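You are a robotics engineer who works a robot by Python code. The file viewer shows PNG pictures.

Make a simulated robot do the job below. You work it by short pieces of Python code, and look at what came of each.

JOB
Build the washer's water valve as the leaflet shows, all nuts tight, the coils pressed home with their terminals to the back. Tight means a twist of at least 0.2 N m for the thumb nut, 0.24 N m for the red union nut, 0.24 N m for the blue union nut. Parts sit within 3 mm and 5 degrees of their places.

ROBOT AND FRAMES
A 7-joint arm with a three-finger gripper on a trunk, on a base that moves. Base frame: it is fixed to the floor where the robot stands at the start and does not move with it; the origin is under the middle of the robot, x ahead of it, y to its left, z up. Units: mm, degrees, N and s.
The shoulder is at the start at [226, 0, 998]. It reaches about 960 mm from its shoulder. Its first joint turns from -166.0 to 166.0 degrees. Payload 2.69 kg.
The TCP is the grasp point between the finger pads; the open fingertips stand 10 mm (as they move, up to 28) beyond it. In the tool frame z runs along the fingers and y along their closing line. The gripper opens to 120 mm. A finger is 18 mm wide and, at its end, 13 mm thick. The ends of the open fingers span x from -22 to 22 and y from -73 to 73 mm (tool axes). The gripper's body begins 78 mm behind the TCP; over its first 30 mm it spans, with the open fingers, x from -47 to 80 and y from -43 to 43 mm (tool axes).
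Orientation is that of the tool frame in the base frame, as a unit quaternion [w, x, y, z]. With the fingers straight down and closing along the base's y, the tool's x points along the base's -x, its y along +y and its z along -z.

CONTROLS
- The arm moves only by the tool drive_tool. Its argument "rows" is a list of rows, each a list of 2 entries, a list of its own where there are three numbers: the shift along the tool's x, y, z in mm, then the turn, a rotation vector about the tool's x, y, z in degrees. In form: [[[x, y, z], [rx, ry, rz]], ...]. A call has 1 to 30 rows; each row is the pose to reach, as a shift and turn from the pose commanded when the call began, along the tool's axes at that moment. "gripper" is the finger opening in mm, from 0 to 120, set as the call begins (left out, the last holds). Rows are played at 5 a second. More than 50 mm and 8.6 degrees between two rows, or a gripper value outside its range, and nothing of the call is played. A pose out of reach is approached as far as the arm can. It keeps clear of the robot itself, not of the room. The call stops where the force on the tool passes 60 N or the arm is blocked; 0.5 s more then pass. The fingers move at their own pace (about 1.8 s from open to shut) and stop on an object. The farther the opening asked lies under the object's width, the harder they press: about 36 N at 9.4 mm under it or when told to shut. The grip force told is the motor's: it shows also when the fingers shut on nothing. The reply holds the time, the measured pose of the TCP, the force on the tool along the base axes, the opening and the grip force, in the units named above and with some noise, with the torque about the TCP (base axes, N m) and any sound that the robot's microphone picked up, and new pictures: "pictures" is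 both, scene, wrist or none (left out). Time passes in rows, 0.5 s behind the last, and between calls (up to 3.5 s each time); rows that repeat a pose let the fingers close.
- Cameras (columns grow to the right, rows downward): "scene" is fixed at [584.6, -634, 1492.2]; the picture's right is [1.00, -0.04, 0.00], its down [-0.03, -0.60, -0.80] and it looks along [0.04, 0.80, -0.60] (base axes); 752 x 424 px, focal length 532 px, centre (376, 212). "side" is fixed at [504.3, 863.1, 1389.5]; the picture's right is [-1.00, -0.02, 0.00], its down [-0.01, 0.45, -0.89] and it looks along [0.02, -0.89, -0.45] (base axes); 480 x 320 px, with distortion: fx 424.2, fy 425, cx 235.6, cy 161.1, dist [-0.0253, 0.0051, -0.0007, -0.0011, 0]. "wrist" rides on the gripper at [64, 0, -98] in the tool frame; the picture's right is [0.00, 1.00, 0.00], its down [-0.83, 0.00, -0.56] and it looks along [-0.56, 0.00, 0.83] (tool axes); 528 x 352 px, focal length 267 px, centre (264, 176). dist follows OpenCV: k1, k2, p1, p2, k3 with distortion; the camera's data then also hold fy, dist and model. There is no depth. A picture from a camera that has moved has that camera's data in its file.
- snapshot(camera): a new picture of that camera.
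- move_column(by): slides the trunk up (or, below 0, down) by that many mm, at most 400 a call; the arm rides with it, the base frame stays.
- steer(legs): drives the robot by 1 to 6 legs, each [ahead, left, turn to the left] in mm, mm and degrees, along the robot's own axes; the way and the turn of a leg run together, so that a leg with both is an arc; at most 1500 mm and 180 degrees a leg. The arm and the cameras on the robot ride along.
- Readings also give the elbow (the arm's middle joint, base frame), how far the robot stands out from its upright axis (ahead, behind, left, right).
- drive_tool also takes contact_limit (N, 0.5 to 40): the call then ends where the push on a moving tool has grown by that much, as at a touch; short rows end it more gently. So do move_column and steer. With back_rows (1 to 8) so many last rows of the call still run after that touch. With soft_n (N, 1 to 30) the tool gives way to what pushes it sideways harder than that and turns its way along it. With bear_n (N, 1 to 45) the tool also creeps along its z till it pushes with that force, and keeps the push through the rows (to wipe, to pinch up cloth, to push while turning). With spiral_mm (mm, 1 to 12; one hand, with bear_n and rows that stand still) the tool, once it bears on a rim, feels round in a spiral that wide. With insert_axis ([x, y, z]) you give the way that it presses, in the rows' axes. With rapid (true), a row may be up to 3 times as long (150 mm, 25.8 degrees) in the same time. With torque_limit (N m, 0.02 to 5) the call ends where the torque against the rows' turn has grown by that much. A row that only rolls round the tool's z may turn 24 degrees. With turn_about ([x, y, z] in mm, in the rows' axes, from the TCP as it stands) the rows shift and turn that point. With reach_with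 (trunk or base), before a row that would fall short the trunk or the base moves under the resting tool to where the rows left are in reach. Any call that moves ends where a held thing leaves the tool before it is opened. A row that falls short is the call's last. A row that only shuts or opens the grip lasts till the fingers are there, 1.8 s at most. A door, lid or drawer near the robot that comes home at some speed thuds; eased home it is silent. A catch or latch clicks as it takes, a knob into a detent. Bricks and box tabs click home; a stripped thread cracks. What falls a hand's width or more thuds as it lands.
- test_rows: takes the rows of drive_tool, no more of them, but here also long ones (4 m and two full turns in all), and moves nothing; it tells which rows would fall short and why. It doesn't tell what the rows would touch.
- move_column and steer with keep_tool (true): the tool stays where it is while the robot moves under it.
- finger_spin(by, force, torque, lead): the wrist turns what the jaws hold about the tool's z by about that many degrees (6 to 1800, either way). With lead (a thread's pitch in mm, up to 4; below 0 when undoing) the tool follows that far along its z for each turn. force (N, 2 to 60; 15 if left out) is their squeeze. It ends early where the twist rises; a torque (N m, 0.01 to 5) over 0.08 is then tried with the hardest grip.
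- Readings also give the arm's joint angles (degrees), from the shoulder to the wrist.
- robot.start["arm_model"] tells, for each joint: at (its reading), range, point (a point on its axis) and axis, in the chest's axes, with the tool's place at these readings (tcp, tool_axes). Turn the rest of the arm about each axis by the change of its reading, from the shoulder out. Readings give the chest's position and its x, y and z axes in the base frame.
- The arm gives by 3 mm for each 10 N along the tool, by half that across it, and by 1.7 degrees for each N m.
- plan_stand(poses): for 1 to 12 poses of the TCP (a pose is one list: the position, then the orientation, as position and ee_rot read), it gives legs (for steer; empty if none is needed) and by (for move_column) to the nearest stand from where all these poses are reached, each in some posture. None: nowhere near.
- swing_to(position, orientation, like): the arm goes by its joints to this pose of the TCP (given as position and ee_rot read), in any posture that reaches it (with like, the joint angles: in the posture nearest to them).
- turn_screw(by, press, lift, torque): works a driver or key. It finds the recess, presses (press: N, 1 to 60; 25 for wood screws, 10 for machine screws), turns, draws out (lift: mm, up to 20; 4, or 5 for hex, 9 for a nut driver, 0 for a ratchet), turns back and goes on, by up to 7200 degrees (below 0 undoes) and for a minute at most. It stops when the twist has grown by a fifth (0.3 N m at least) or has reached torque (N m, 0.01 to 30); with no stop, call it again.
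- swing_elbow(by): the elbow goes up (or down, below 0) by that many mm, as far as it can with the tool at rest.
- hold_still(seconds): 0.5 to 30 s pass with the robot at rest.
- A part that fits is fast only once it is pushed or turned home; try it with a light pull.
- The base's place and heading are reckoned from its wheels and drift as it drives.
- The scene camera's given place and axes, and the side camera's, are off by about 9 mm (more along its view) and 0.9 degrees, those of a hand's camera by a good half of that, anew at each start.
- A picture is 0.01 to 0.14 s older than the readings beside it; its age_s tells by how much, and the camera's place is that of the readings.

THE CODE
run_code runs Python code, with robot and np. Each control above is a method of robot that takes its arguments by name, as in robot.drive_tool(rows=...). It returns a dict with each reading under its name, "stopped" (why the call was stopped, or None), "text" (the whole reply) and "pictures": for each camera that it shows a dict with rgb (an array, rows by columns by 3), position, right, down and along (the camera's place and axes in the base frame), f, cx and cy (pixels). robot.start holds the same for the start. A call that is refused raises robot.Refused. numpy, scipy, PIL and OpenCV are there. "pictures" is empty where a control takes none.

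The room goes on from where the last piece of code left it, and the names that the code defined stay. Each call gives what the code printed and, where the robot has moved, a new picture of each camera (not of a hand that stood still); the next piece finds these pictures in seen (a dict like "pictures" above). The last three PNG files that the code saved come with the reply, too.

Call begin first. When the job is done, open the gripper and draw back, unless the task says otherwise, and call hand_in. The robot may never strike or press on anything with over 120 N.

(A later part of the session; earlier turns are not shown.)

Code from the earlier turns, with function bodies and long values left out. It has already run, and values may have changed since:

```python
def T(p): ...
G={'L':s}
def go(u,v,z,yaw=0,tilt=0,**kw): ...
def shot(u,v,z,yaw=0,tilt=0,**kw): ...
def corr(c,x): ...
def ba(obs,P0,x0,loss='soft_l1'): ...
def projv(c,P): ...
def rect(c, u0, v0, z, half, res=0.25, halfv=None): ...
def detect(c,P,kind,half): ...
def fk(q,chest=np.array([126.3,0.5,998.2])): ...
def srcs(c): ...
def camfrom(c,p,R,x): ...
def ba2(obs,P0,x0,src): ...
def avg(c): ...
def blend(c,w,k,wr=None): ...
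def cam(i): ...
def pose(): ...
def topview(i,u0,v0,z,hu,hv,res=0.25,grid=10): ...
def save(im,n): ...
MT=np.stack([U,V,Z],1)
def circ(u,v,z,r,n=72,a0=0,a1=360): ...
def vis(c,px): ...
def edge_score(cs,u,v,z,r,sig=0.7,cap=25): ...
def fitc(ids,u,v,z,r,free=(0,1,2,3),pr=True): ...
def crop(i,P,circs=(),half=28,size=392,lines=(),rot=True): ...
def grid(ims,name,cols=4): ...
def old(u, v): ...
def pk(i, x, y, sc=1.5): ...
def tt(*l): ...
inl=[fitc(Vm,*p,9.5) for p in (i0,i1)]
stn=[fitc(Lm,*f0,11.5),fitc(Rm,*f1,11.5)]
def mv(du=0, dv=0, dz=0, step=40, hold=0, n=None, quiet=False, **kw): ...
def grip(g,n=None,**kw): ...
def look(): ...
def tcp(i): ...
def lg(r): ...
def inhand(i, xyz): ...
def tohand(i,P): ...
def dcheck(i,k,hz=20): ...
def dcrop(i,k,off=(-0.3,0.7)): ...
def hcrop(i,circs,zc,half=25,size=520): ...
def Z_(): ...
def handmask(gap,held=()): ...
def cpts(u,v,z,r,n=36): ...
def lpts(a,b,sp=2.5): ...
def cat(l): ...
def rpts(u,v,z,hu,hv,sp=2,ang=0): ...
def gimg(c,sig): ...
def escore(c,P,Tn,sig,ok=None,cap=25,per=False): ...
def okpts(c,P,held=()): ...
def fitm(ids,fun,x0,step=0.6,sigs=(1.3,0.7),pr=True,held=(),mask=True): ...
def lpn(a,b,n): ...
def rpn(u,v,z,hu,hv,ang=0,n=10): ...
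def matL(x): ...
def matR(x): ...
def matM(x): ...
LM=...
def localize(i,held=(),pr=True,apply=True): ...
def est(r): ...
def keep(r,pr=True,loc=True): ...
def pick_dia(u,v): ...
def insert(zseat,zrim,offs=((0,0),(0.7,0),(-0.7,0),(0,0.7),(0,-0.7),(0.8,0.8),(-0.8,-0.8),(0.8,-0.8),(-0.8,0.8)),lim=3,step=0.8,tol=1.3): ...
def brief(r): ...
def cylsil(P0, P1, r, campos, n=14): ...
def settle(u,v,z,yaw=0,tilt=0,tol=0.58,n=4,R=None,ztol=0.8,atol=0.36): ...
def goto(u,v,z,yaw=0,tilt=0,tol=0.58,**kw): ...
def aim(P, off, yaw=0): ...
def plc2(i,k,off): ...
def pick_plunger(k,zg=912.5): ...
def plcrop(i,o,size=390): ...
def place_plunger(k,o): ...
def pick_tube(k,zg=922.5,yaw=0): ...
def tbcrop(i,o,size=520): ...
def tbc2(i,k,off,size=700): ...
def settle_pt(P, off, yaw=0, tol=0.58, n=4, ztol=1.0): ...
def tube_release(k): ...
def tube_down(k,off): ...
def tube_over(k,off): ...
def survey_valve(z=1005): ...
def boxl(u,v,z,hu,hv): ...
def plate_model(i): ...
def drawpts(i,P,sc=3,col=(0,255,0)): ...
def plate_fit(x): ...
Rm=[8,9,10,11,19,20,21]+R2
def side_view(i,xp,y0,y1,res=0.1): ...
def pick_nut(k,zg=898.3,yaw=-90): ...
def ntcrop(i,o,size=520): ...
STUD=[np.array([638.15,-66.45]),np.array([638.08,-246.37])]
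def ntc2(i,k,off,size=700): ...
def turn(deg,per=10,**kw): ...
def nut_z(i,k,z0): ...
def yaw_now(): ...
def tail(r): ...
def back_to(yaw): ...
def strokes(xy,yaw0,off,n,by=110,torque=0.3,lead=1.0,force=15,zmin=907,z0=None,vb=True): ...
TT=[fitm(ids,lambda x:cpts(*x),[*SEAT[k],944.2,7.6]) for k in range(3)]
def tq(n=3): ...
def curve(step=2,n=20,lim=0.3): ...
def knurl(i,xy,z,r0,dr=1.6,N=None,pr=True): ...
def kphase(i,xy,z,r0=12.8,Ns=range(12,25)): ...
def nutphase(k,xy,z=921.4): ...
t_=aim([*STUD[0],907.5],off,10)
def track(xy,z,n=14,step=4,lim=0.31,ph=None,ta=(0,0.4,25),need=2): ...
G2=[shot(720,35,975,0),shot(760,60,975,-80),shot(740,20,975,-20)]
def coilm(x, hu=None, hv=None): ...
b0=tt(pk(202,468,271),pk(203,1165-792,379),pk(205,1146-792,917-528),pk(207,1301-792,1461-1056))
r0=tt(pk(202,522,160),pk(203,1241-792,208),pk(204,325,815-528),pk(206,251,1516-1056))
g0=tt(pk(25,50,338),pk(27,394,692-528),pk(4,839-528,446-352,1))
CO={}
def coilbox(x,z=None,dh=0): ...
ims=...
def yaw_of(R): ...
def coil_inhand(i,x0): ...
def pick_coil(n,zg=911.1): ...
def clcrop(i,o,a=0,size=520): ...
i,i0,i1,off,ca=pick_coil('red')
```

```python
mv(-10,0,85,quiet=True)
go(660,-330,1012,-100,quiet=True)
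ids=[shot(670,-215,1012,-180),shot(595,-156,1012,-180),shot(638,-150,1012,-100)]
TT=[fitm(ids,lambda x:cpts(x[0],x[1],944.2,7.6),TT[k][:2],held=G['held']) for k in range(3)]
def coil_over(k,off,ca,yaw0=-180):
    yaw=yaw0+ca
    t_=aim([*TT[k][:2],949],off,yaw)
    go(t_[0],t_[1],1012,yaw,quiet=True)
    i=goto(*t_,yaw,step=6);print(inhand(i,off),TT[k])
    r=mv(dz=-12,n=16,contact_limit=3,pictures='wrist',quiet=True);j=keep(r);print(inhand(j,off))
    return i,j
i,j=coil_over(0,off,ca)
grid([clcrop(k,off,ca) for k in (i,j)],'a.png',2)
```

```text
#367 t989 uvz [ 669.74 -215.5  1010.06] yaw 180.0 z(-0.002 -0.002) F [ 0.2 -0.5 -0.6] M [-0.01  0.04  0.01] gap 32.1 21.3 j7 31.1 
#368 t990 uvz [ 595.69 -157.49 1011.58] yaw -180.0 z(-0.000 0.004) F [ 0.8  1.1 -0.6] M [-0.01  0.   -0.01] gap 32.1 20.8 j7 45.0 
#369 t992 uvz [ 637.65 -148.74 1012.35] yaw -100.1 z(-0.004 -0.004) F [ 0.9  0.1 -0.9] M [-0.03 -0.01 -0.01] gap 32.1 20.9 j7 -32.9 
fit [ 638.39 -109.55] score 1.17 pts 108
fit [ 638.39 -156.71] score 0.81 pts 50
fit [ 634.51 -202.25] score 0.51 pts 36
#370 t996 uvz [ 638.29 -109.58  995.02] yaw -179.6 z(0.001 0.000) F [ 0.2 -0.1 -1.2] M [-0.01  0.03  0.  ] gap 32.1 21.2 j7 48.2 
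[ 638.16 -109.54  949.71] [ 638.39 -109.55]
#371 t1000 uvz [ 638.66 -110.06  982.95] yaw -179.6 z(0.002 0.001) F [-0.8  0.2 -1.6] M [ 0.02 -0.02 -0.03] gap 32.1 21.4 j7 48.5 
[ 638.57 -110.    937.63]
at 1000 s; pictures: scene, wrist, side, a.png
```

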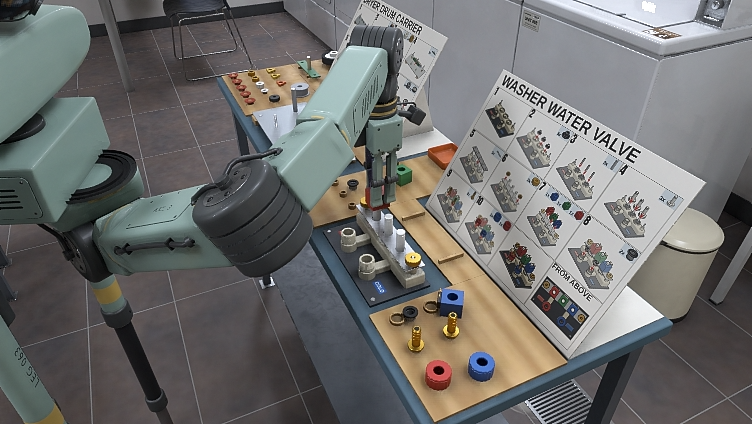

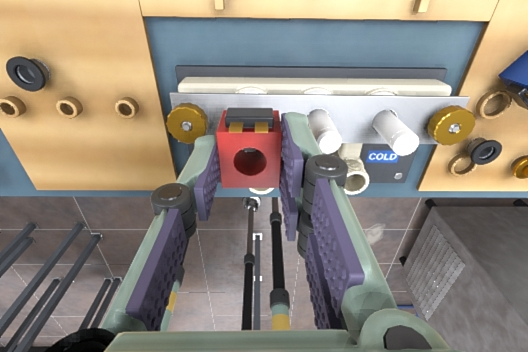

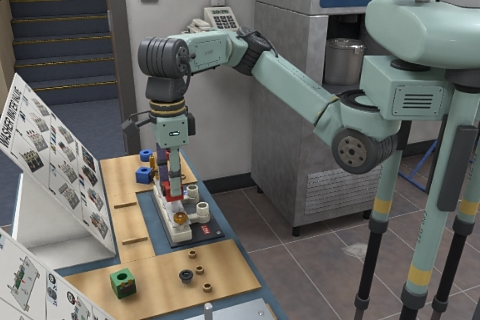

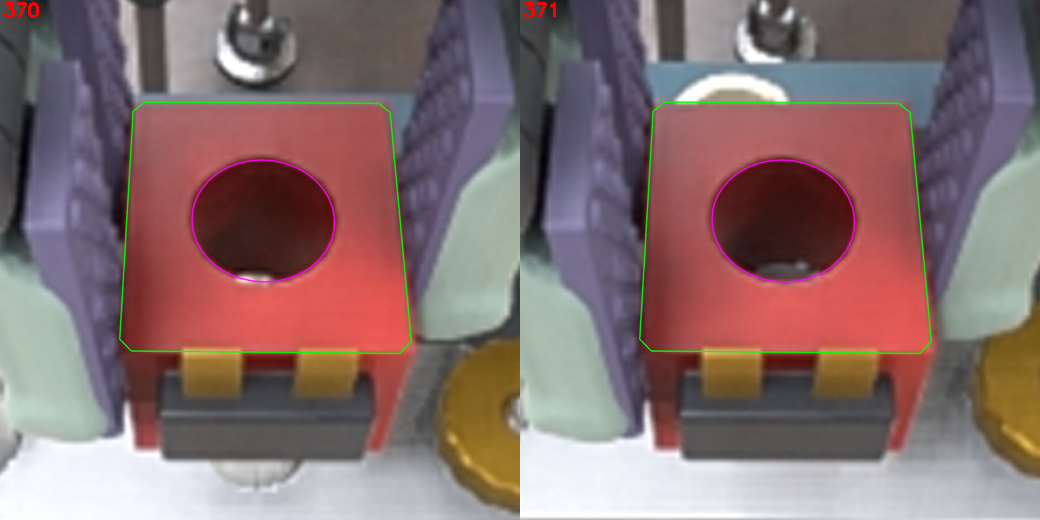

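```python
TT[2]=np.array([637.26,-203.37])
print(fitm([370,371],lambda x:cpts(x[0],x[1],944.3,7.6),TT[2],held=G['held']))
r=mv(dz=-14,n=10,contact_limit=4,pictures='wrist',quiet=True);j=keep(r);print(inhand(j,off))
if not r['stopped']:
    i=settle_pt([*TT[0],inhand(j,off)[2]],off)
    r=mv(dz=-20,n=25,contact_limit=4,pictures='wrist',quiet=True);j=keep(r);print(inhand(j,off))
grid([clcrop(j,off,ca)],'a.png',1)
```

```text
fit [ 637.21 -203.27] score 1.20 pts 72
[ 637.21 -203.27]
#372 t1002 uvz [ 638.39 -110.28  968.55] yaw -179.6 z(0.002 0.001) F [ 0.2 -0.1 -0.7] M [0.02 0.01 0.  ] gap 32.1 21.0 j7 49.0 
[ 638.35 -110.19  923.24]
#374 t1003 uvz [ 638.44 -109.9   968.42] yaw -179.6 z(0.003 0.001) F [ 0.7  0.2 -0.5] M [-0.03 -0.02 -0.03] gap 32.1 21.0 j7 49.0 
  held point at [ 638.41 -109.83  923.11]
#375 t1008 uvz [ 637.71 -108.95  952.81] yaw -179.5 z(-0.000 0.005) F [-4.   2.2 -0.4] M [ 0.09 -0.   -0.06] gap 32.1 21.3 j7 49.5 STOP:stopped in row 21: contact heard: snap
[ 637.53 -108.7   907.5 ]
at 1008 s; pictures: scene, wrist, side, a.png
```

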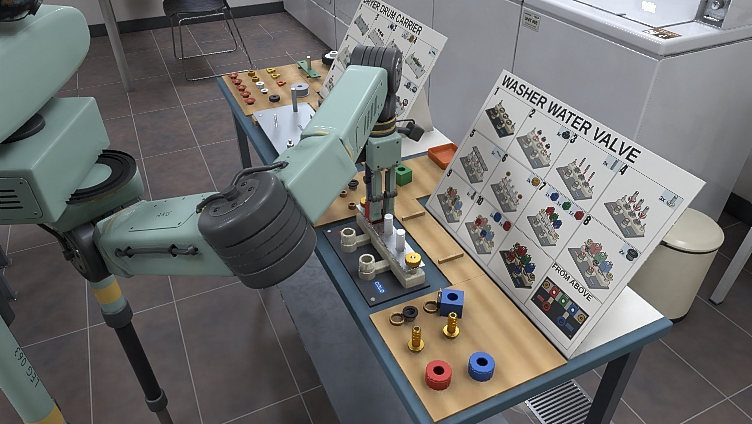

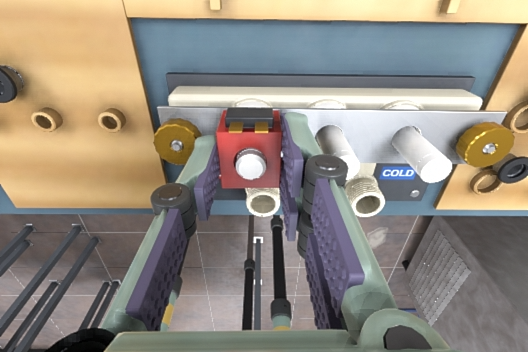

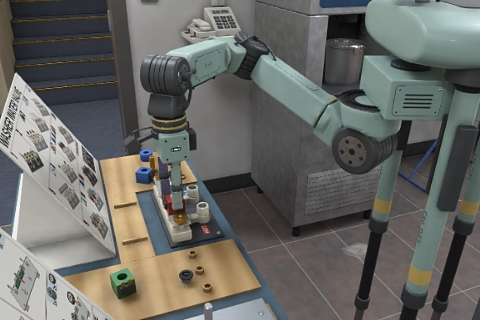

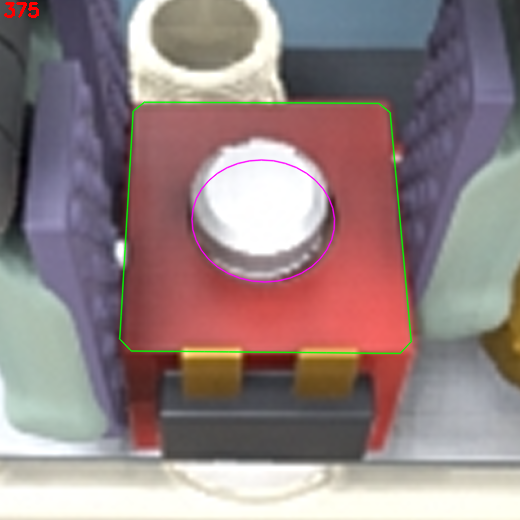

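```python
def press_pull(off):
    r=mv(dz=-5,n=8,contact_limit=10,pictures='wrist',quiet=True);j=keep(r);print('pressed',inhand(j,off))
    r=mv(dz=4,n=8,contact_limit=3,pictures='wrist',quiet=True);j=keep(r);print('pulled',inhand(j,off),'held fast' if r['stopped'] else 'LOOSE')
    return r['stopped']
press_pull(off)
```

```text
#376 t1011 uvz [ 637.56 -108.77  952.72] yaw -179.6 z(-0.001 0.005) F [-3.5  0.5 -0.3] M [-0.03 -0.01 -0.05] gap 32.1 21.3 j7 50.9 STOP:stopped in row 8: contact
pressed [ 637.38 -108.53  907.41]
#377 t1012 uvz [ 637.65 -108.77  952.77] yaw -179.6 z(-0.001 0.005) F [-2.7  2.1 -0.3] M [-0.01  0.    0.01] gap 32.1 21.8 j7 50.9 STOP:stopped in row 2: contact
pulled [ 637.43 -108.52  907.46] held fast
at 1012 s; pictures: scene, wrist, side
```

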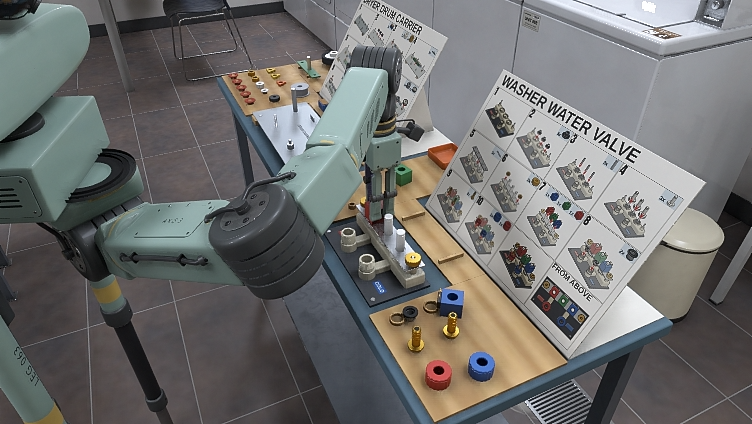

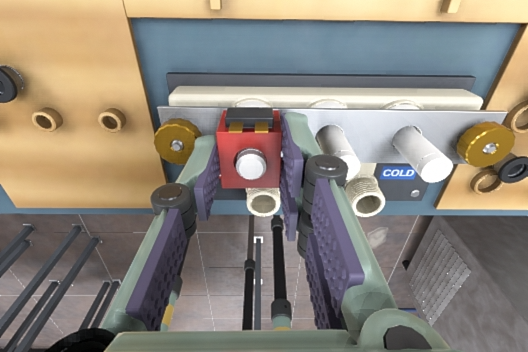

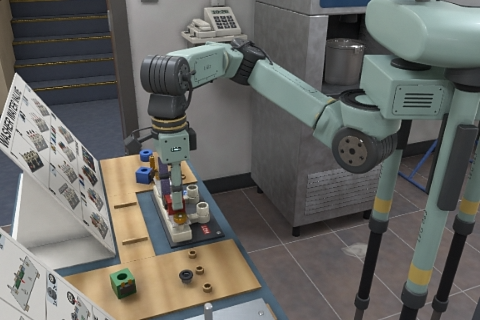

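```python
G['held']=()
grip(40,3)
r=mv(dz=30,step=8,hold=1,pictures='wrist',quiet=True,contact_limit=6);j=keep(r)
CF={}
CF['red']=fitm([j],lambda y:coilm([y[0],y[1],937.5,y[2]],16.9,15.9),[637.6,-108.6,0],mask=False)
mv(dz=25,quiet=True)
go(690,0,1005,-100,quiet=True)
i,i0,i1,off,ca=pick_coil('green',913.5)
grid([clcrop(k,off,ca) for k in (i,i0,i1)],'a.png',3)
```

```text
t1012 uvz [ 639.39 -109.68  952.6 ] yaw -179.6 z(-0.002 0.004) F [ 0.9 -0.5 -0.2] M [ 0.01 -0.01 -0.02] gap 39.7 0.0 j7 50.7 
#378 t1014 uvz [ 638.37 -109.38  983.19] yaw -179.6 z(0.000 0.004) F [-0.6  0.9 -0.5] M [ 0.02  0.   -0.02] gap 39.7 0.0 j7 49.9 
fit [ 637.45 -108.63    0.52] score 1.07 pts 84
#382 t1023 uvz [765.97  39.7  940.13] yaw -77.0 z(-0.000 0.005) F [-0.7  0.2 -0.4] M [ 0.   -0.04 -0.02] gap 44.6 0.2 j7 -49.2 
fit [765.95  39.6  102.44] score 1.22 pts 84
#384 t1024 uvz [766.    39.8  913.73] yaw -76.7 z(0.004 0.003) F [0.  0.6 0. ] M [0. 0. 0.] gap 44.6 0.0 j7 -48.7 
t1026 uvz [765.76  39.72 913.43] yaw -76.7 z(0.004 0.003) F [0.7 0.1 0.2] M [0.   0.01 0.  ] gap 31.8 21.3 j7 -48.7 
#385 t1026 uvz [766.03  39.74 913.65] yaw -76.7 z(0.005 0.003) F [0.7 0.1 0.2] M [0.   0.01 0.  ] gap 31.8 21.3 j7 -48.7 
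t1027 uvz [766.11  39.23 929.23] yaw -76.7 z(0.005 0.003) F [ 0.4 -0.8 -1.7] M [-0.   -0.03  0.01] gap 31.8 21.4 j7 -49.1 
fit [-0.21  0.11  0.7 ] score 1.28 pts 84
bottom in hand [-0.27 -0.51 47.95] fit x,y,turn [-0.21  0.11  0.7 ]
at 1027 s; pictures: scene, wrist, side, a.png
```

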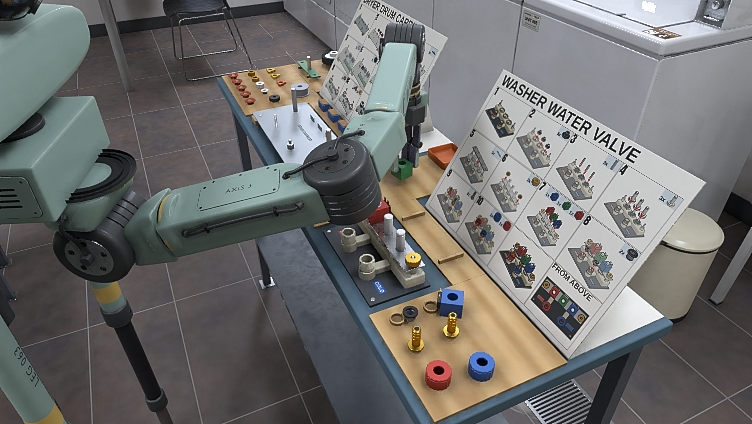

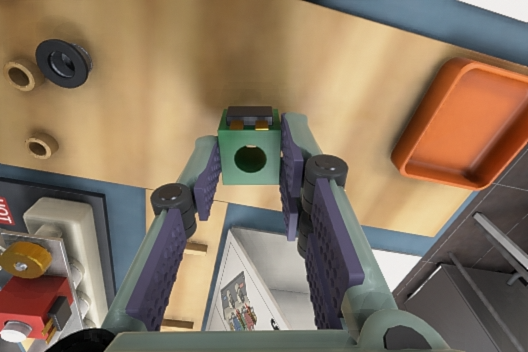

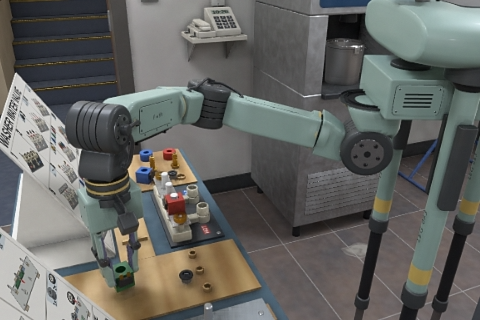

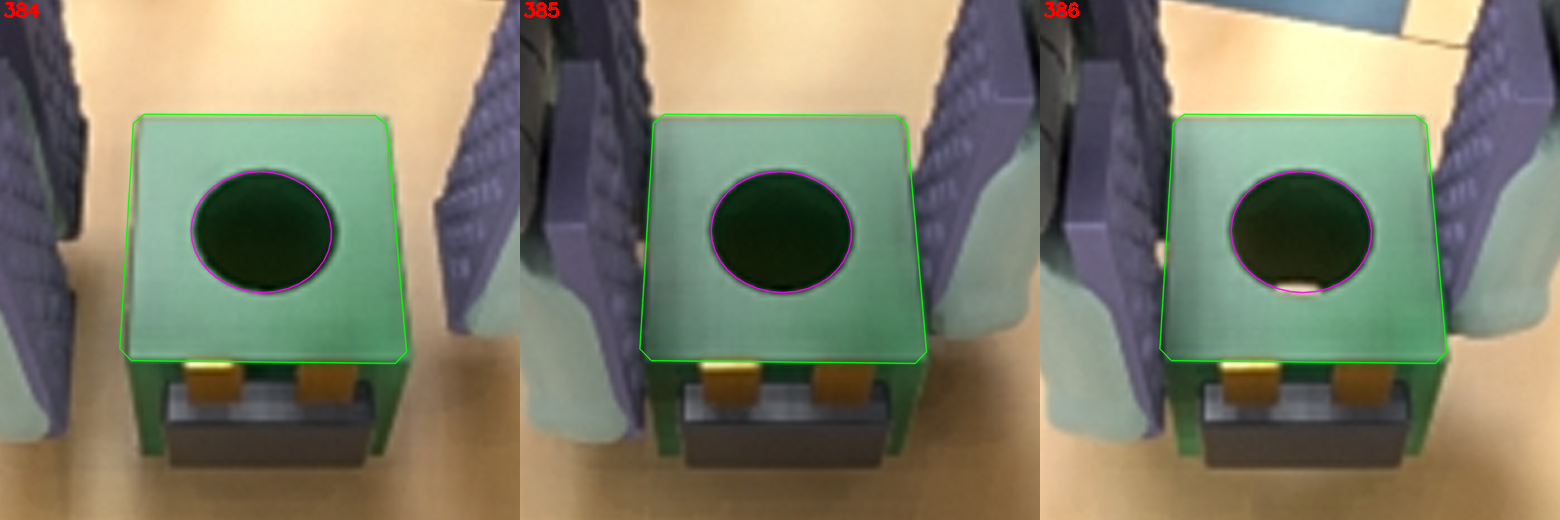

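```python
mv(-20,0,50,quiet=True)
go(680,0,1015,-100,quiet=True)
ids=[shot(660,-110,1015,-180)]
TT[1]=fitm(ids+[378],lambda x:cpts(x[0],x[1],944.3,7.6),TT[1][:2],held=G['held'])
def coil_down(k,off,ca):
    i,j=coil_over(k,off,ca)
    assert inhand(j,off)[2]<940
    r=mv(dz=-14,n=10,contact_limit=4,pictures='wrist',quiet=True);j=keep(r);print(inhand(j,off))
    if not r['stopped']:
        i=settle_pt([*TT[k],inhand(j,off)[2]],off)
        r=mv(dz=-20,n=25,contact_limit=4,pictures='wrist',quiet=True);j=keep(r);print(inhand(j,off))
    return j
j=coil_down(1,off,ca)
grid([clcrop(j,off,ca)],'a.png',1)
```

```text
#387 t1032 uvz [ 661.69 -110.41 1016.41] yaw -179.8 z(-0.004 0.001) F [0.9 0.4 0.3] M [ 0.01  0.03 -0.02] gap 31.8 20.9 j7 46.6 
fit [ 638.31 -156.83] score 0.38 pts 7
#389 t1035 uvz [ 638.43 -156.85  997.74] yaw -179.0 z(0.004 -0.006) F [ 0.1 -0.4 -0.9] M [0.01 0.01 0.  ] gap 31.8 21.3 j7 42.8 
[ 638.42 -157.24  949.79] [ 638.31 -156.83]
#390 t1038 uvz [ 638.79 -157.25  985.87] yaw -179.0 z(0.003 -0.007) F [ 0.1  0.4 -1.1] M [ 0.01  0.03 -0.04] gap 31.8 21.6 j7 43.1 
[ 638.74 -157.69  937.92]
#391 t1041 uvz [ 638.96 -156.84  971.59] yaw -179.1 z(0.004 -0.005) F [-0.9  0.1 -1.1] M [-0.02  0.04  0.01] gap 31.8 21.6 j7 43.5 
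[ 638.94 -157.22  923.64]
#392 t1041 uvz [ 638.1  -156.25  971.11] yaw -179.0 z(0.004 -0.006) F [ 0.8  0.2 -0.9] M [-0.01  0.02  0.01] gap 31.8 22.0 j7 43.6 
  held point at [ 638.1  -156.66  923.16]
#393 t1046 uvz [ 638.   -156.36  956.41] yaw -179.0 z(0.003 -0.006) F [-0.5 -0.8  0. ] M [ 0.02  0.03 -0.03] gap 31.8 21.6 j7 44.0 STOP:stopped in row 23: contact heard: snap
[ 637.92 -156.77  908.46]
at 1046 s; pictures: scene, wrist, side, a.png
```

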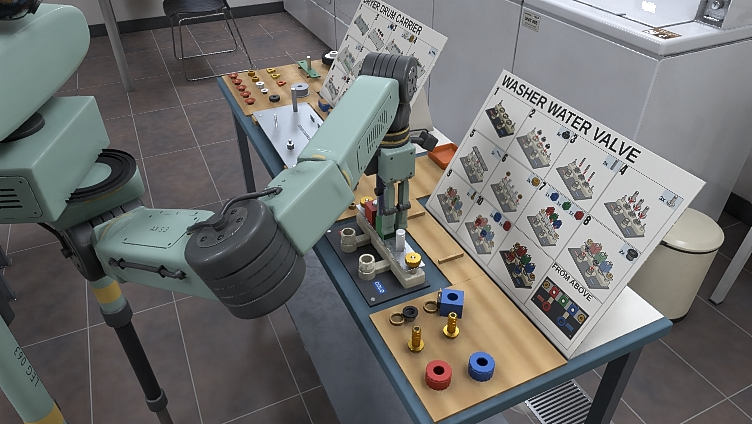

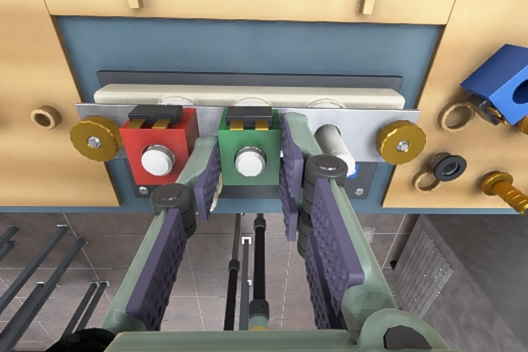

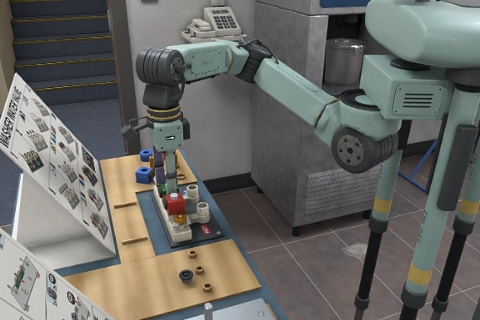

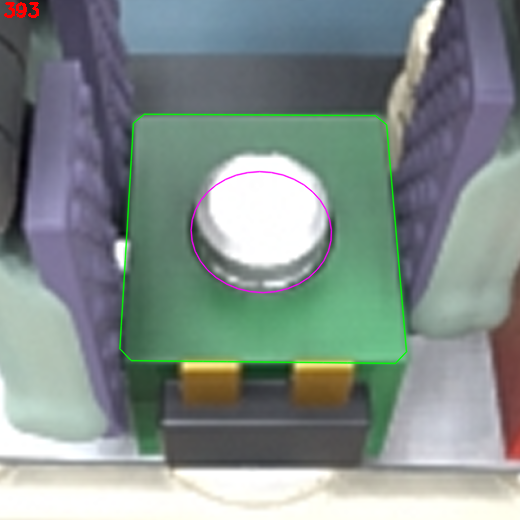

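```python
press_pull(off)
G['held']=()
grip(36,3)
r=mv(dz=30,step=5,hold=1,pictures='wrist',quiet=True,contact_limit=6);j=keep(r)
CF['green']=fitm([j],lambda y:coilm([y[0],y[1],938.2,y[2]],16.9,15.9),[638,-156.7,0],mask=False)
mv(dz=22,quiet=True)
k=shot(650,-200,1008,-180)
TT[2]=fitm([k],lambda x:cpts(x[0],x[1],944.3,7.6),TT[2][:2],mask=False)
go(660,-280,1008,-90,quiet=True)
i,i0,i1,off,ca=pick_coil('blue',913.5)
grid([clcrop(k,off,ca) for k in (i,i0,i1)],'a.png',3)
```

```text
#394 t1048 uvz [ 638.   -156.39  956.41] yaw -179.0 z(0.003 -0.006) F [ 0.4 -0.4  0.7] M [-0.02 -0.    0.  ] gap 31.8 21.2 j7 44.0 STOP:stopped in row 8: contact
pressed [ 637.93 -156.8   908.46]
#395 t1050 uvz [ 638.   -156.35  956.4 ] yaw -179.0 z(0.003 -0.006) F [-0.3  0.3 -0.3] M [ 0.01  0.02 -0.03] gap 31.8 21.1 j7 44.0 STOP:stopped in row 5: contact
pulled [ 637.92 -156.75  908.45] held fast
t1051 uvz [ 637.72 -156.18  956.03] yaw -179.0 z(0.003 -0.006) F [-0.3  0.4  0.2] M [-0.   -0.01  0.01] gap 35.9 0.0 j7 44.0 
#396 t1053 uvz [ 638.67 -156.44  986.2 ] yaw -179.0 z(0.003 -0.005) F [-0.3 -0.2 -0.7] M [0.03 0.02 0.  ] gap 35.9 0.0 j7 43.0 
fit [ 637.4 -156.7    1. ] score 0.99 pts 84
#397 t1054 uvz [ 649.34 -201.26 1005.49] yaw -180.0 z(-0.003 0.001) F [ 1.1 -0.4  0.4] M [ 0.01 -0.    0.01] gap 35.9 0.1 j7 36.5 
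fit [ 637.4  -203.56] score 1.16 pts 36
#401 t1063 uvz [ 664.34 -328.35  940.33] yaw -35.2 z(0.001 0.004) F [ 0.1  0.6 -0.1] M [0.02 0.03 0.02] gap 43.6 0.1 j7 -125.8 
fit [ 664.26 -328.73  144.37] score 1.39 pts 84
#403 t1065 uvz [ 663.68 -328.87  914.1 ] yaw -35.7 z(0.002 0.002) F [-0.2 -0.7 -0.1] M [-0.   -0.01  0.  ] gap 43.6 0.0 j7 -124.7 
t1067 uvz [ 663.63 -328.1   914.64] yaw -35.7 z(-0.001 -0.004) F [ 0.1  0.1 -0.3] M [-0.05 -0.    0.01] gap 32.0 21.0 j7 -124.5 
#404 t1067 uvz [ 664.35 -328.17  913.93] yaw -35.7 z(-0.000 -0.004) F [ 0.1  0.1 -0.3] M [-0.05 -0.    0.01] gap 32.0 21.0 j7 -124.5 
t1068 uvz [ 663.3  -329.23  930.56] yaw -35.8 z(0.000 -0.002) F [ 0.1  0.4 -1.3] M [ 0.02 -0.02  0.02] gap 32.0 21.9 j7 -125.0 
fit [-0.4   0.03  0.59] score 1.12 pts 84
bottom in hand [-0.09 -0.36 48.23] fit x,y,turn [-0.4   0.03  0.59]
at 1068 s; pictures: scene, wrist, side, a.png
```

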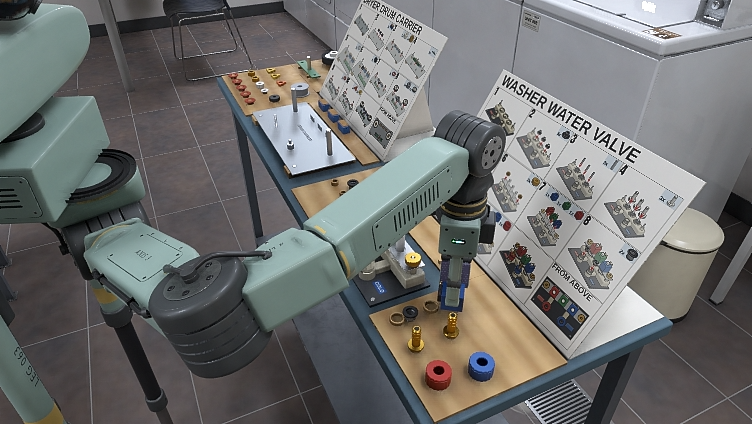

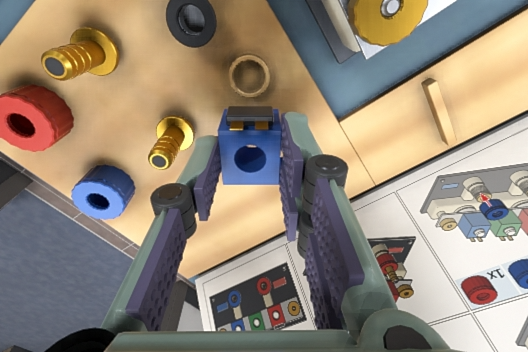

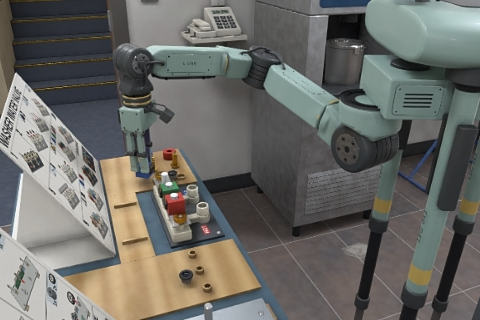

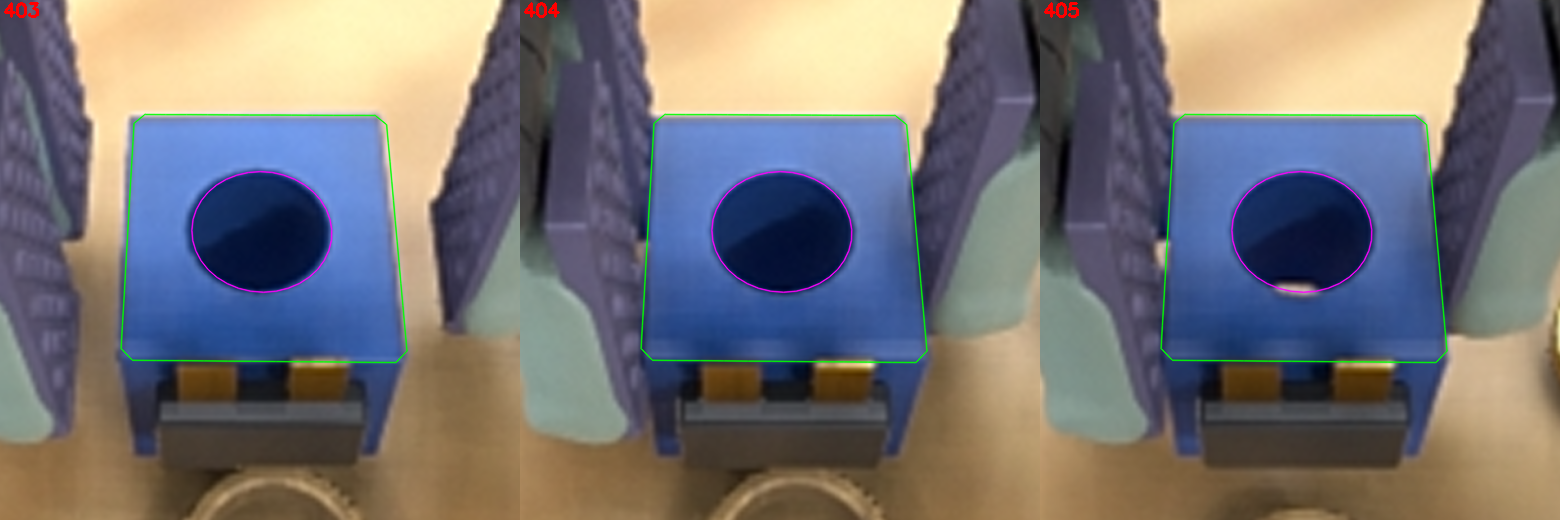

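```python
mv(0,0,85,quiet=True)
go(650,-260,1014,-110,quiet=True)
j=coil_down(2,off,0)
press_pull(off)
grid([clcrop(j,off,ca)],'a.png',1)
```

```text
#407 t1076 uvz [ 637.45 -203.11  997.42] yaw -179.9 z(-0.001 -0.002) F [ 0.3 -0.  -0.8] M [ 0.   -0.02  0.  ] gap 32.0 21.1 j7 35.5 
[ 636.99 -203.26  949.2 ] [ 637.4  -203.56]
#408 t1079 uvz [ 637.74 -203.92  986.34] yaw -179.9 z(-0.002 -0.003) F [ 0.6  0.6 -0.9] M [0.01 0.01 0.  ] gap 32.0 21.7 j7 35.7 
[ 637.24 -204.08  938.11]
#409 t1082 uvz [ 637.32 -203.5   971.33] yaw -179.9 z(-0.001 -0.002) F [-0.1  0.6 -0.2] M [-0.03 -0.02 -0.03] gap 32.0 21.3 j7 36.2 
[ 636.85 -203.65  923.1 ]
#409 t1082 uvz [ 637.32 -203.5   971.33] yaw -179.9 z(-0.001 -0.002) F [-0.1  0.6 -0.2] M [-0.03 -0.02 -0.03] gap 32.0 21.3 j7 36.2 
  held point at [ 636.85 -203.65  923.1 ]
#410 t1086 uvz [ 638.32 -204.57  956.7 ] yaw -179.9 z(-0.001 -0.000) F [ 2.4 -2.2  0.8] M [0.12 0.03 0.05] gap 32.0 21.5 j7 36.4 STOP:stopped in row 22: contact heard: snap
[ 637.87 -204.61  908.47]
#411 t1089 uvz [ 638.27 -204.52  956.65] yaw -179.9 z(0.000 -0.002) F [-0.6 -0.2 -0.4] M [-0.01 -0.05 -0.02] gap 32.0 21.0 j7 36.4 STOP:stopped in row 8: contact
pressed [ 637.88 -204.64  908.42]
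#412 t1090 uvz [ 638.27 -204.5   956.8 ] yaw -179.8 z(0.000 -0.002) F [ 0.1 -0.6  0.2] M [ 0.05 -0.02  0.  ] gap 32.0 21.5 j7 36.4 STOP:stopped in row 2: contact
pulled [ 637.89 -204.64  908.57] held fast
at 1090 s; pictures: scene, wrist, side, a.png
```

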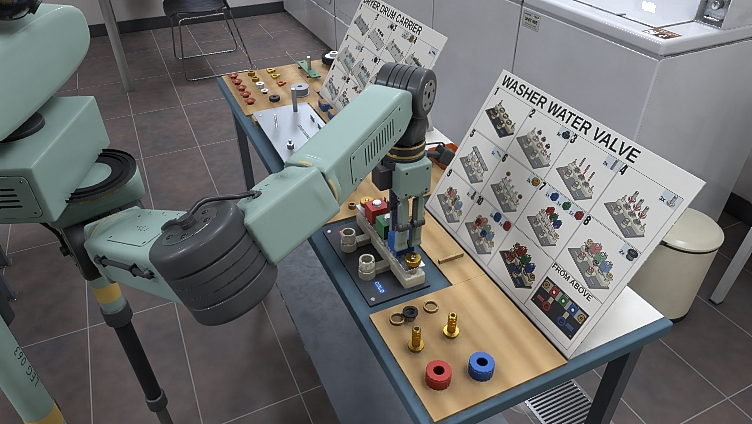

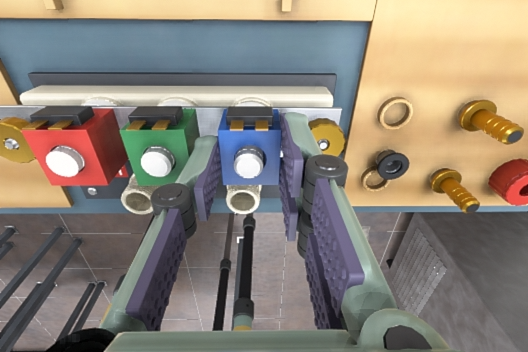

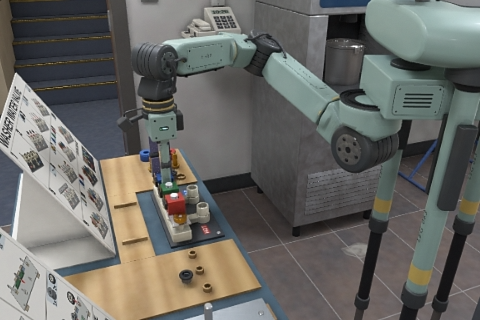

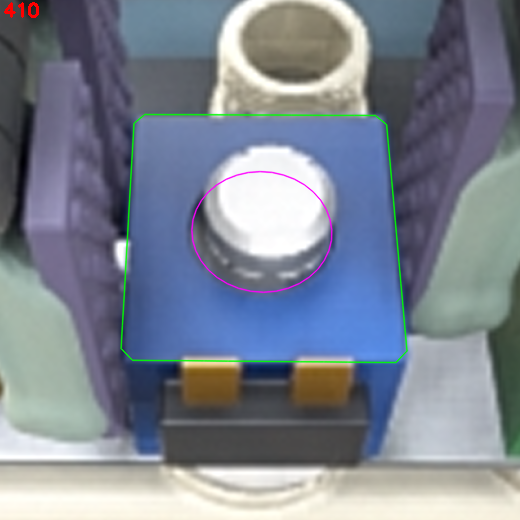

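```python
G['held']=()
grip(36,3)
r=mv(dz=30,step=5,hold=1,pictures='wrist',quiet=True,contact_limit=6);j=keep(r)
CF['blue']=fitm([j],lambda y:coilm([y[0],y[1],938.4,y[2]],16.9,15.9),[638,-204.6,0],mask=False)
mv(dz=15,quiet=True)
Rm2=Rm+[195,196,401,404,405,410]
HT=[]
for p in [tt(pk(203,1276-792,346),pk(204,488,930-528),pk(205,1212-792,815-528),pk(206,495,1489-1056)),tt(pk(203,1402-792,452),pk(204,641,930-528),pk(205,1344-792,814-528),pk(206,579,1383-1056))]:
    a=fitm(Rm2,lambda x:cpts(*x),[*p,3.3]);b=fitm(Rm2,lambda x:cpts(*x,60),[*a[:2],872,12]);HT.append((a,b))
UN={}
for n,p in [('blue',tt(pk(203,1350-792,270),pk(204,459,800-528),pk(206,362,1387-1056),pk(207,1043-792,1411-1056))),('red',tt(pk(203,1442-792,359),pk(204,578,822-528),pk(206,462,1329-1056),pk(207,1087-792,1304-1056)))]:
    a=fitm(Rm2,lambda x:cpts(*x),[*p,7]);b=fitm(Rm2,lambda x:cpts(*x,60),[*a[:3],17]);UN[n]=(a,b)
a,b=HT[1]
ims=[crop(i,[*a[:2],885],[a,b,(*b[:2],865.7,6)],30) for i in (195,205,206,410)]
a,b=UN['red']
ims+=[crop(i,[*a[:2],878],[a,b,(*b[:2],865.7,b[3])],30) for i in (190,203,205,206)]
ims+=[crop(i,[*stn[1][:2],875],[stn[1],(*stn[1][:3],7)],22) for i in (195,205,206,404)]
grid(ims,'a.png',4)
```

```text
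t1090 uvz [ 637.68 -202.77  957.41] yaw -179.8 z(0.001 -0.002) F [-0.7  0.4  1.1] M [0.01 0.04 0.01] gap 35.8 0.0 j7 36.6 
#413 t1092 uvz [ 637.5  -203.48  986.98] yaw -179.8 z(0.000 -0.002) F [0.2 0.7 0. ] M [ 0.01  0.03 -0.01] gap 35.8 0.1 j7 35.6 
fit [ 637.96 -204.57    0.3 ] score 1.02 pts 84
[ 637.16 -371.65  908.86] [0.43, 0.12, 0.53, 0.24]
[ 576.61 -372.05  908.5 ] [0.32, 0.28, 0.24, 0.42]
fit [ 637.03 -371.53  908.96    3.66] score 1.37 pts 549
fit [ 636.88 -371.96  874.47   11.96] score 0.85 pts 1069
fit [ 576.99 -371.52  908.83    3.82] score 1.19 pts 594
fit [ 577.1  -371.57  874.77   12.12] score 0.83 pts 1081
[ 639.64 -446.13  887.69] [0.58, 0.34, 0.36, 1.18]
[ 579.24 -432.39  889.19] [0.39, 0.55, 0.57, 0.53]
fit [ 639.73 -446.51  887.34    7.25] score 1.63 pts 521
fit [ 639.73 -446.47  887.47   17.27] score 1.17 pts 791
fit [ 578.46 -433.14  887.26    7.25] score 1.45 pts 500
fit [ 578.41 -433.23  887.12   17.4 ] score 0.98 pts 756
at 1093 s; pictures: scene, wrist, side, a.png
```

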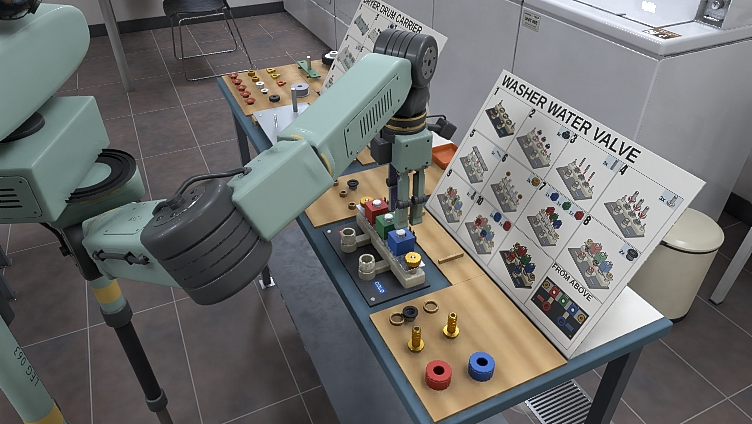

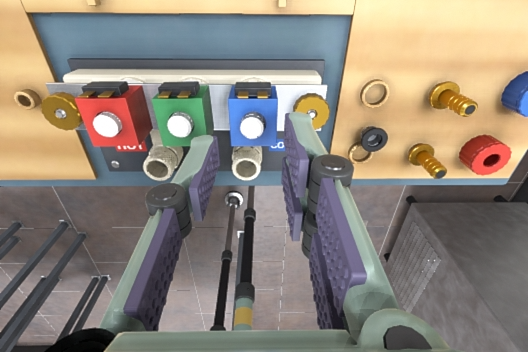

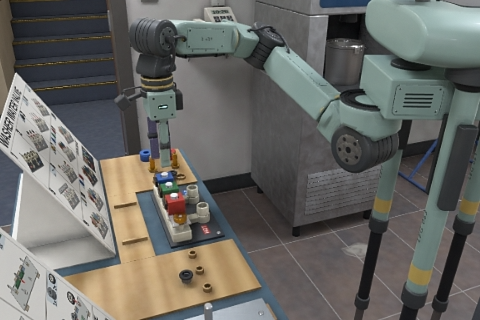

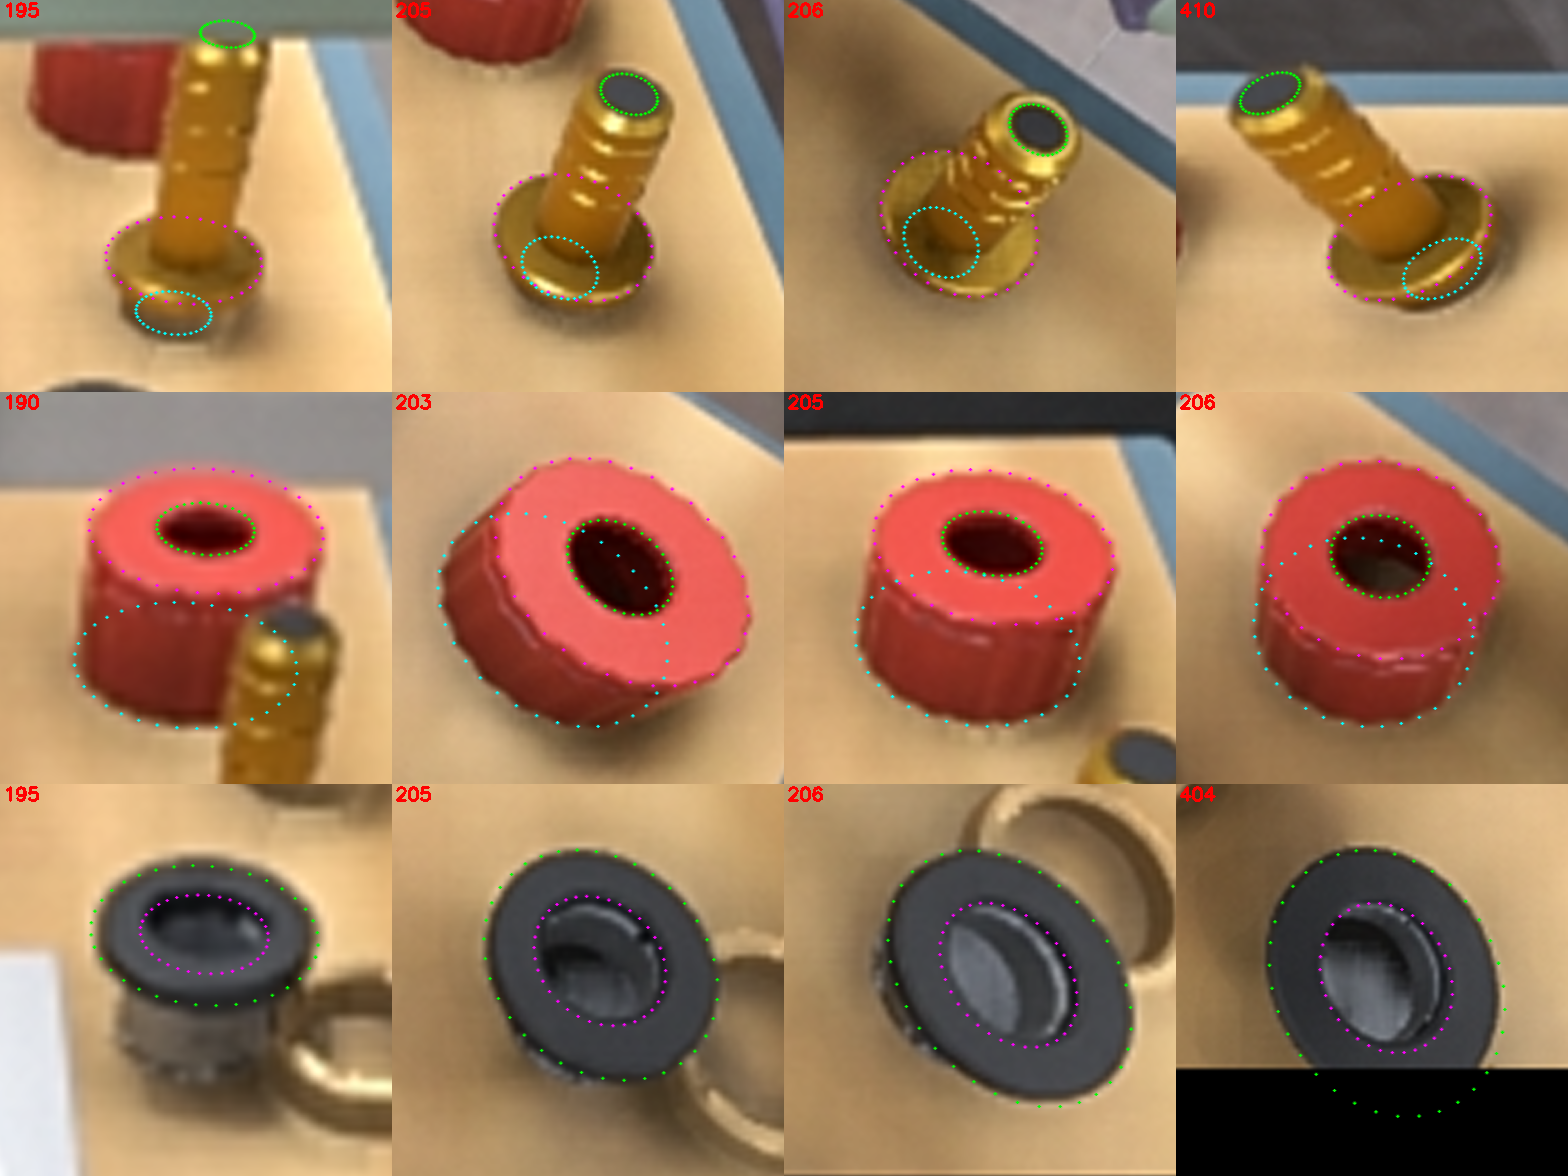

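```python
def pick_str(k,yaw,zg=904.8):
    u,v=stn[k][:2]
    go(u,v,995,yaw,quiet=True,gripper=37,hold=3)
    i=goto(u,v,925,yaw)
    a=fitm([i],lambda x:cpts(x[0],x[1],881,12.4,60),[u,v])
    if np.hypot(a[0]-u,a[1]-v)>1.8: raise RuntimeError('not there')
    u,v=(a+[u,v])/2
    i=goto(u,v,zg,yaw,step=6,contact_limit=4)
    r=grip(20.5,4,pictures='wrist');i0=keep(r)
    assert r['grip_force']>3
    zb=tohand(i0,[u,v,865.7])[2]
    G['held']=((0,0,zb-16,zb,13),)
    r=mv(dz=16,step=4,hold=1,pictures='wrist',contact_limit=8);i1=keep(r,False)
    print('bottom in hand',tohand(i0,[u,v,865.7]))
    h=fitm([i1],lambda x:cpts(*inhand(i1,[x[0],x[1],zb-15.3]),12.4,60),[0,0.3],mask=False,step=0.3)
    return i,i0,i1,(h[0],h[1],zb)
def stcrop(i,o,size=520): return hcrop(i,[(o[0],o[1],o[2]-15.3,12.4),(o[0],o[1],o[2]-15.3,7),(o[0],o[1],o[2],8.2)],27,24,size)
i,i0,i1,off=pick_str(1,-90)
grid([stcrop(k,off) for k in (i,i0,i1)],'a.png',3)
```

```text
#414 t1097 uvz [ 597.61 -316.62  925.3 ] yaw -90.0 z(0.004 -0.001) F [-0.2 -0.3 -0.3] M [0.01 0.01 0.  ] gap 37.3 0.1 j7 -65.7 
fit [ 597.07 -316.67] score 1.22 pts 60
#416 t1099 uvz [ 597.27 -317.15  904.69] yaw -90.1 z(-0.004 0.002) F [ 0.5  0.1 -0.8] M [ 0.03 -0.   -0.02] gap 37.3 0.0 j7 -65.6 
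t1100 uvz [ 597.34 -317.84  905.01] yaw -90.1 z(-0.004 0.001) F [-0.2  0.1  0.5] M [0.   0.01 0.02] gap 23.5 8.2 j7 -65.6 
#417 t1100 uvz [ 597.27 -317.14  904.68] yaw -90.1 z(-0.004 0.002) F [-0.2  0.1  0.5] M [0.   0.01 0.02] gap 23.5 8.2 j7 -65.6 
t1102 uvz [ 598.15 -318.51  921.6 ] yaw -90.1 z(-0.004 0.001) F [-0.8  0.4  0.2] M [0.02 0.   0.02] gap 23.5 8.5 j7 -66.0 
bottom in hand [ 0.47 -0.06 38.98]
fit [0.69 0.5 ] score 1.23 pts 60
at 1102 s; pictures: scene, wrist, side, a.png
```

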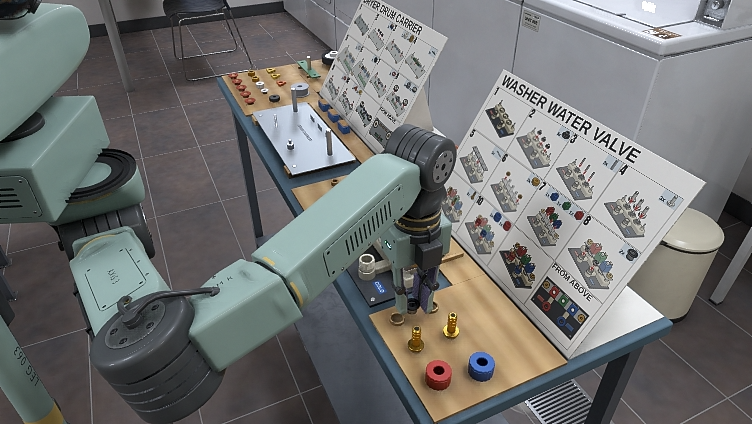

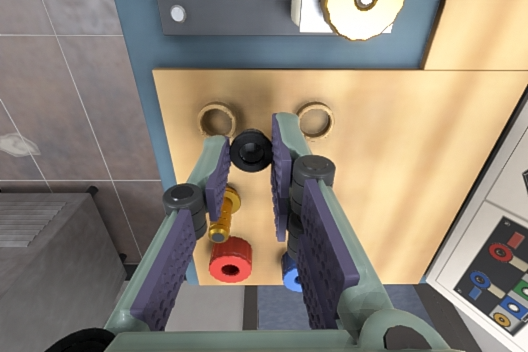

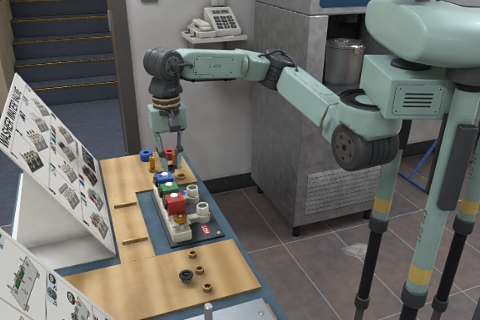

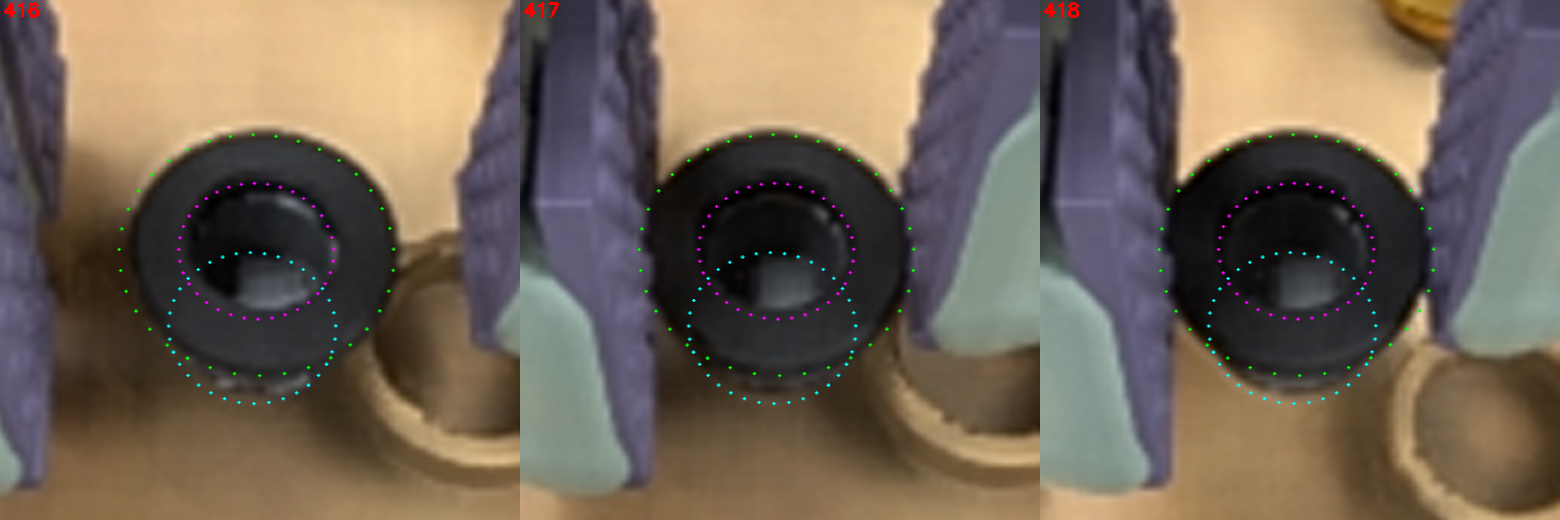

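```python
INL=[inl[0][:2].copy(),inl[1][:2].copy()]
def place_str(k,off,yaw=0):
    mv(dz=1000-Z_(),quiet=True)
    t_=aim([*INL[k],905.5],off,yaw)
    go(t_[0],t_[1],1000,yaw,quiet=True)
    i=goto(*t_,yaw,step=10);print(inhand(i,off))
    LM.pop('in%d'%k,None)
    r=mv(dz=-20,n=25,contact_limit=3,pictures='wrist',quiet=True);j=keep(r);print(inhand(j,off))
    return i,j
def stc2(i,k,off,size=520):
    return crop(i,[*INL[k],905],[(*inhand(i,[off[0],off[1],off[2]-15.3]),12.4),(*INL[k],901.65,13)],26,size)
off=(0.3,0.5,off[2])
i,j=place_str(1,off,-10)
grid([stc2(x,1,off) for x in (i,j)],'a.png',2)
```

```text
#422 t1108 uvz [ 578.57 -197.62  945.05] yaw -10.2 z(-0.002 0.000) F [ 0.8 -1.   0.1] M [-0.03 -0.05  0.02] gap 23.5 8.8 j7 -126.5 
[ 578.27 -197.07  906.08]
#423 t1113 uvz [ 577.8  -197.32  929.95] yaw -10.2 z(-0.003 -0.000) F [ 0.7 -0.2  0.3] M [0.02 0.01 0.02] gap 23.5 8.6 j7 -126.1 STOP:stopped in row 23: contact
[ 577.47 -196.78  890.97]
at 1113 s; pictures: scene, wrist, side, a.png
```

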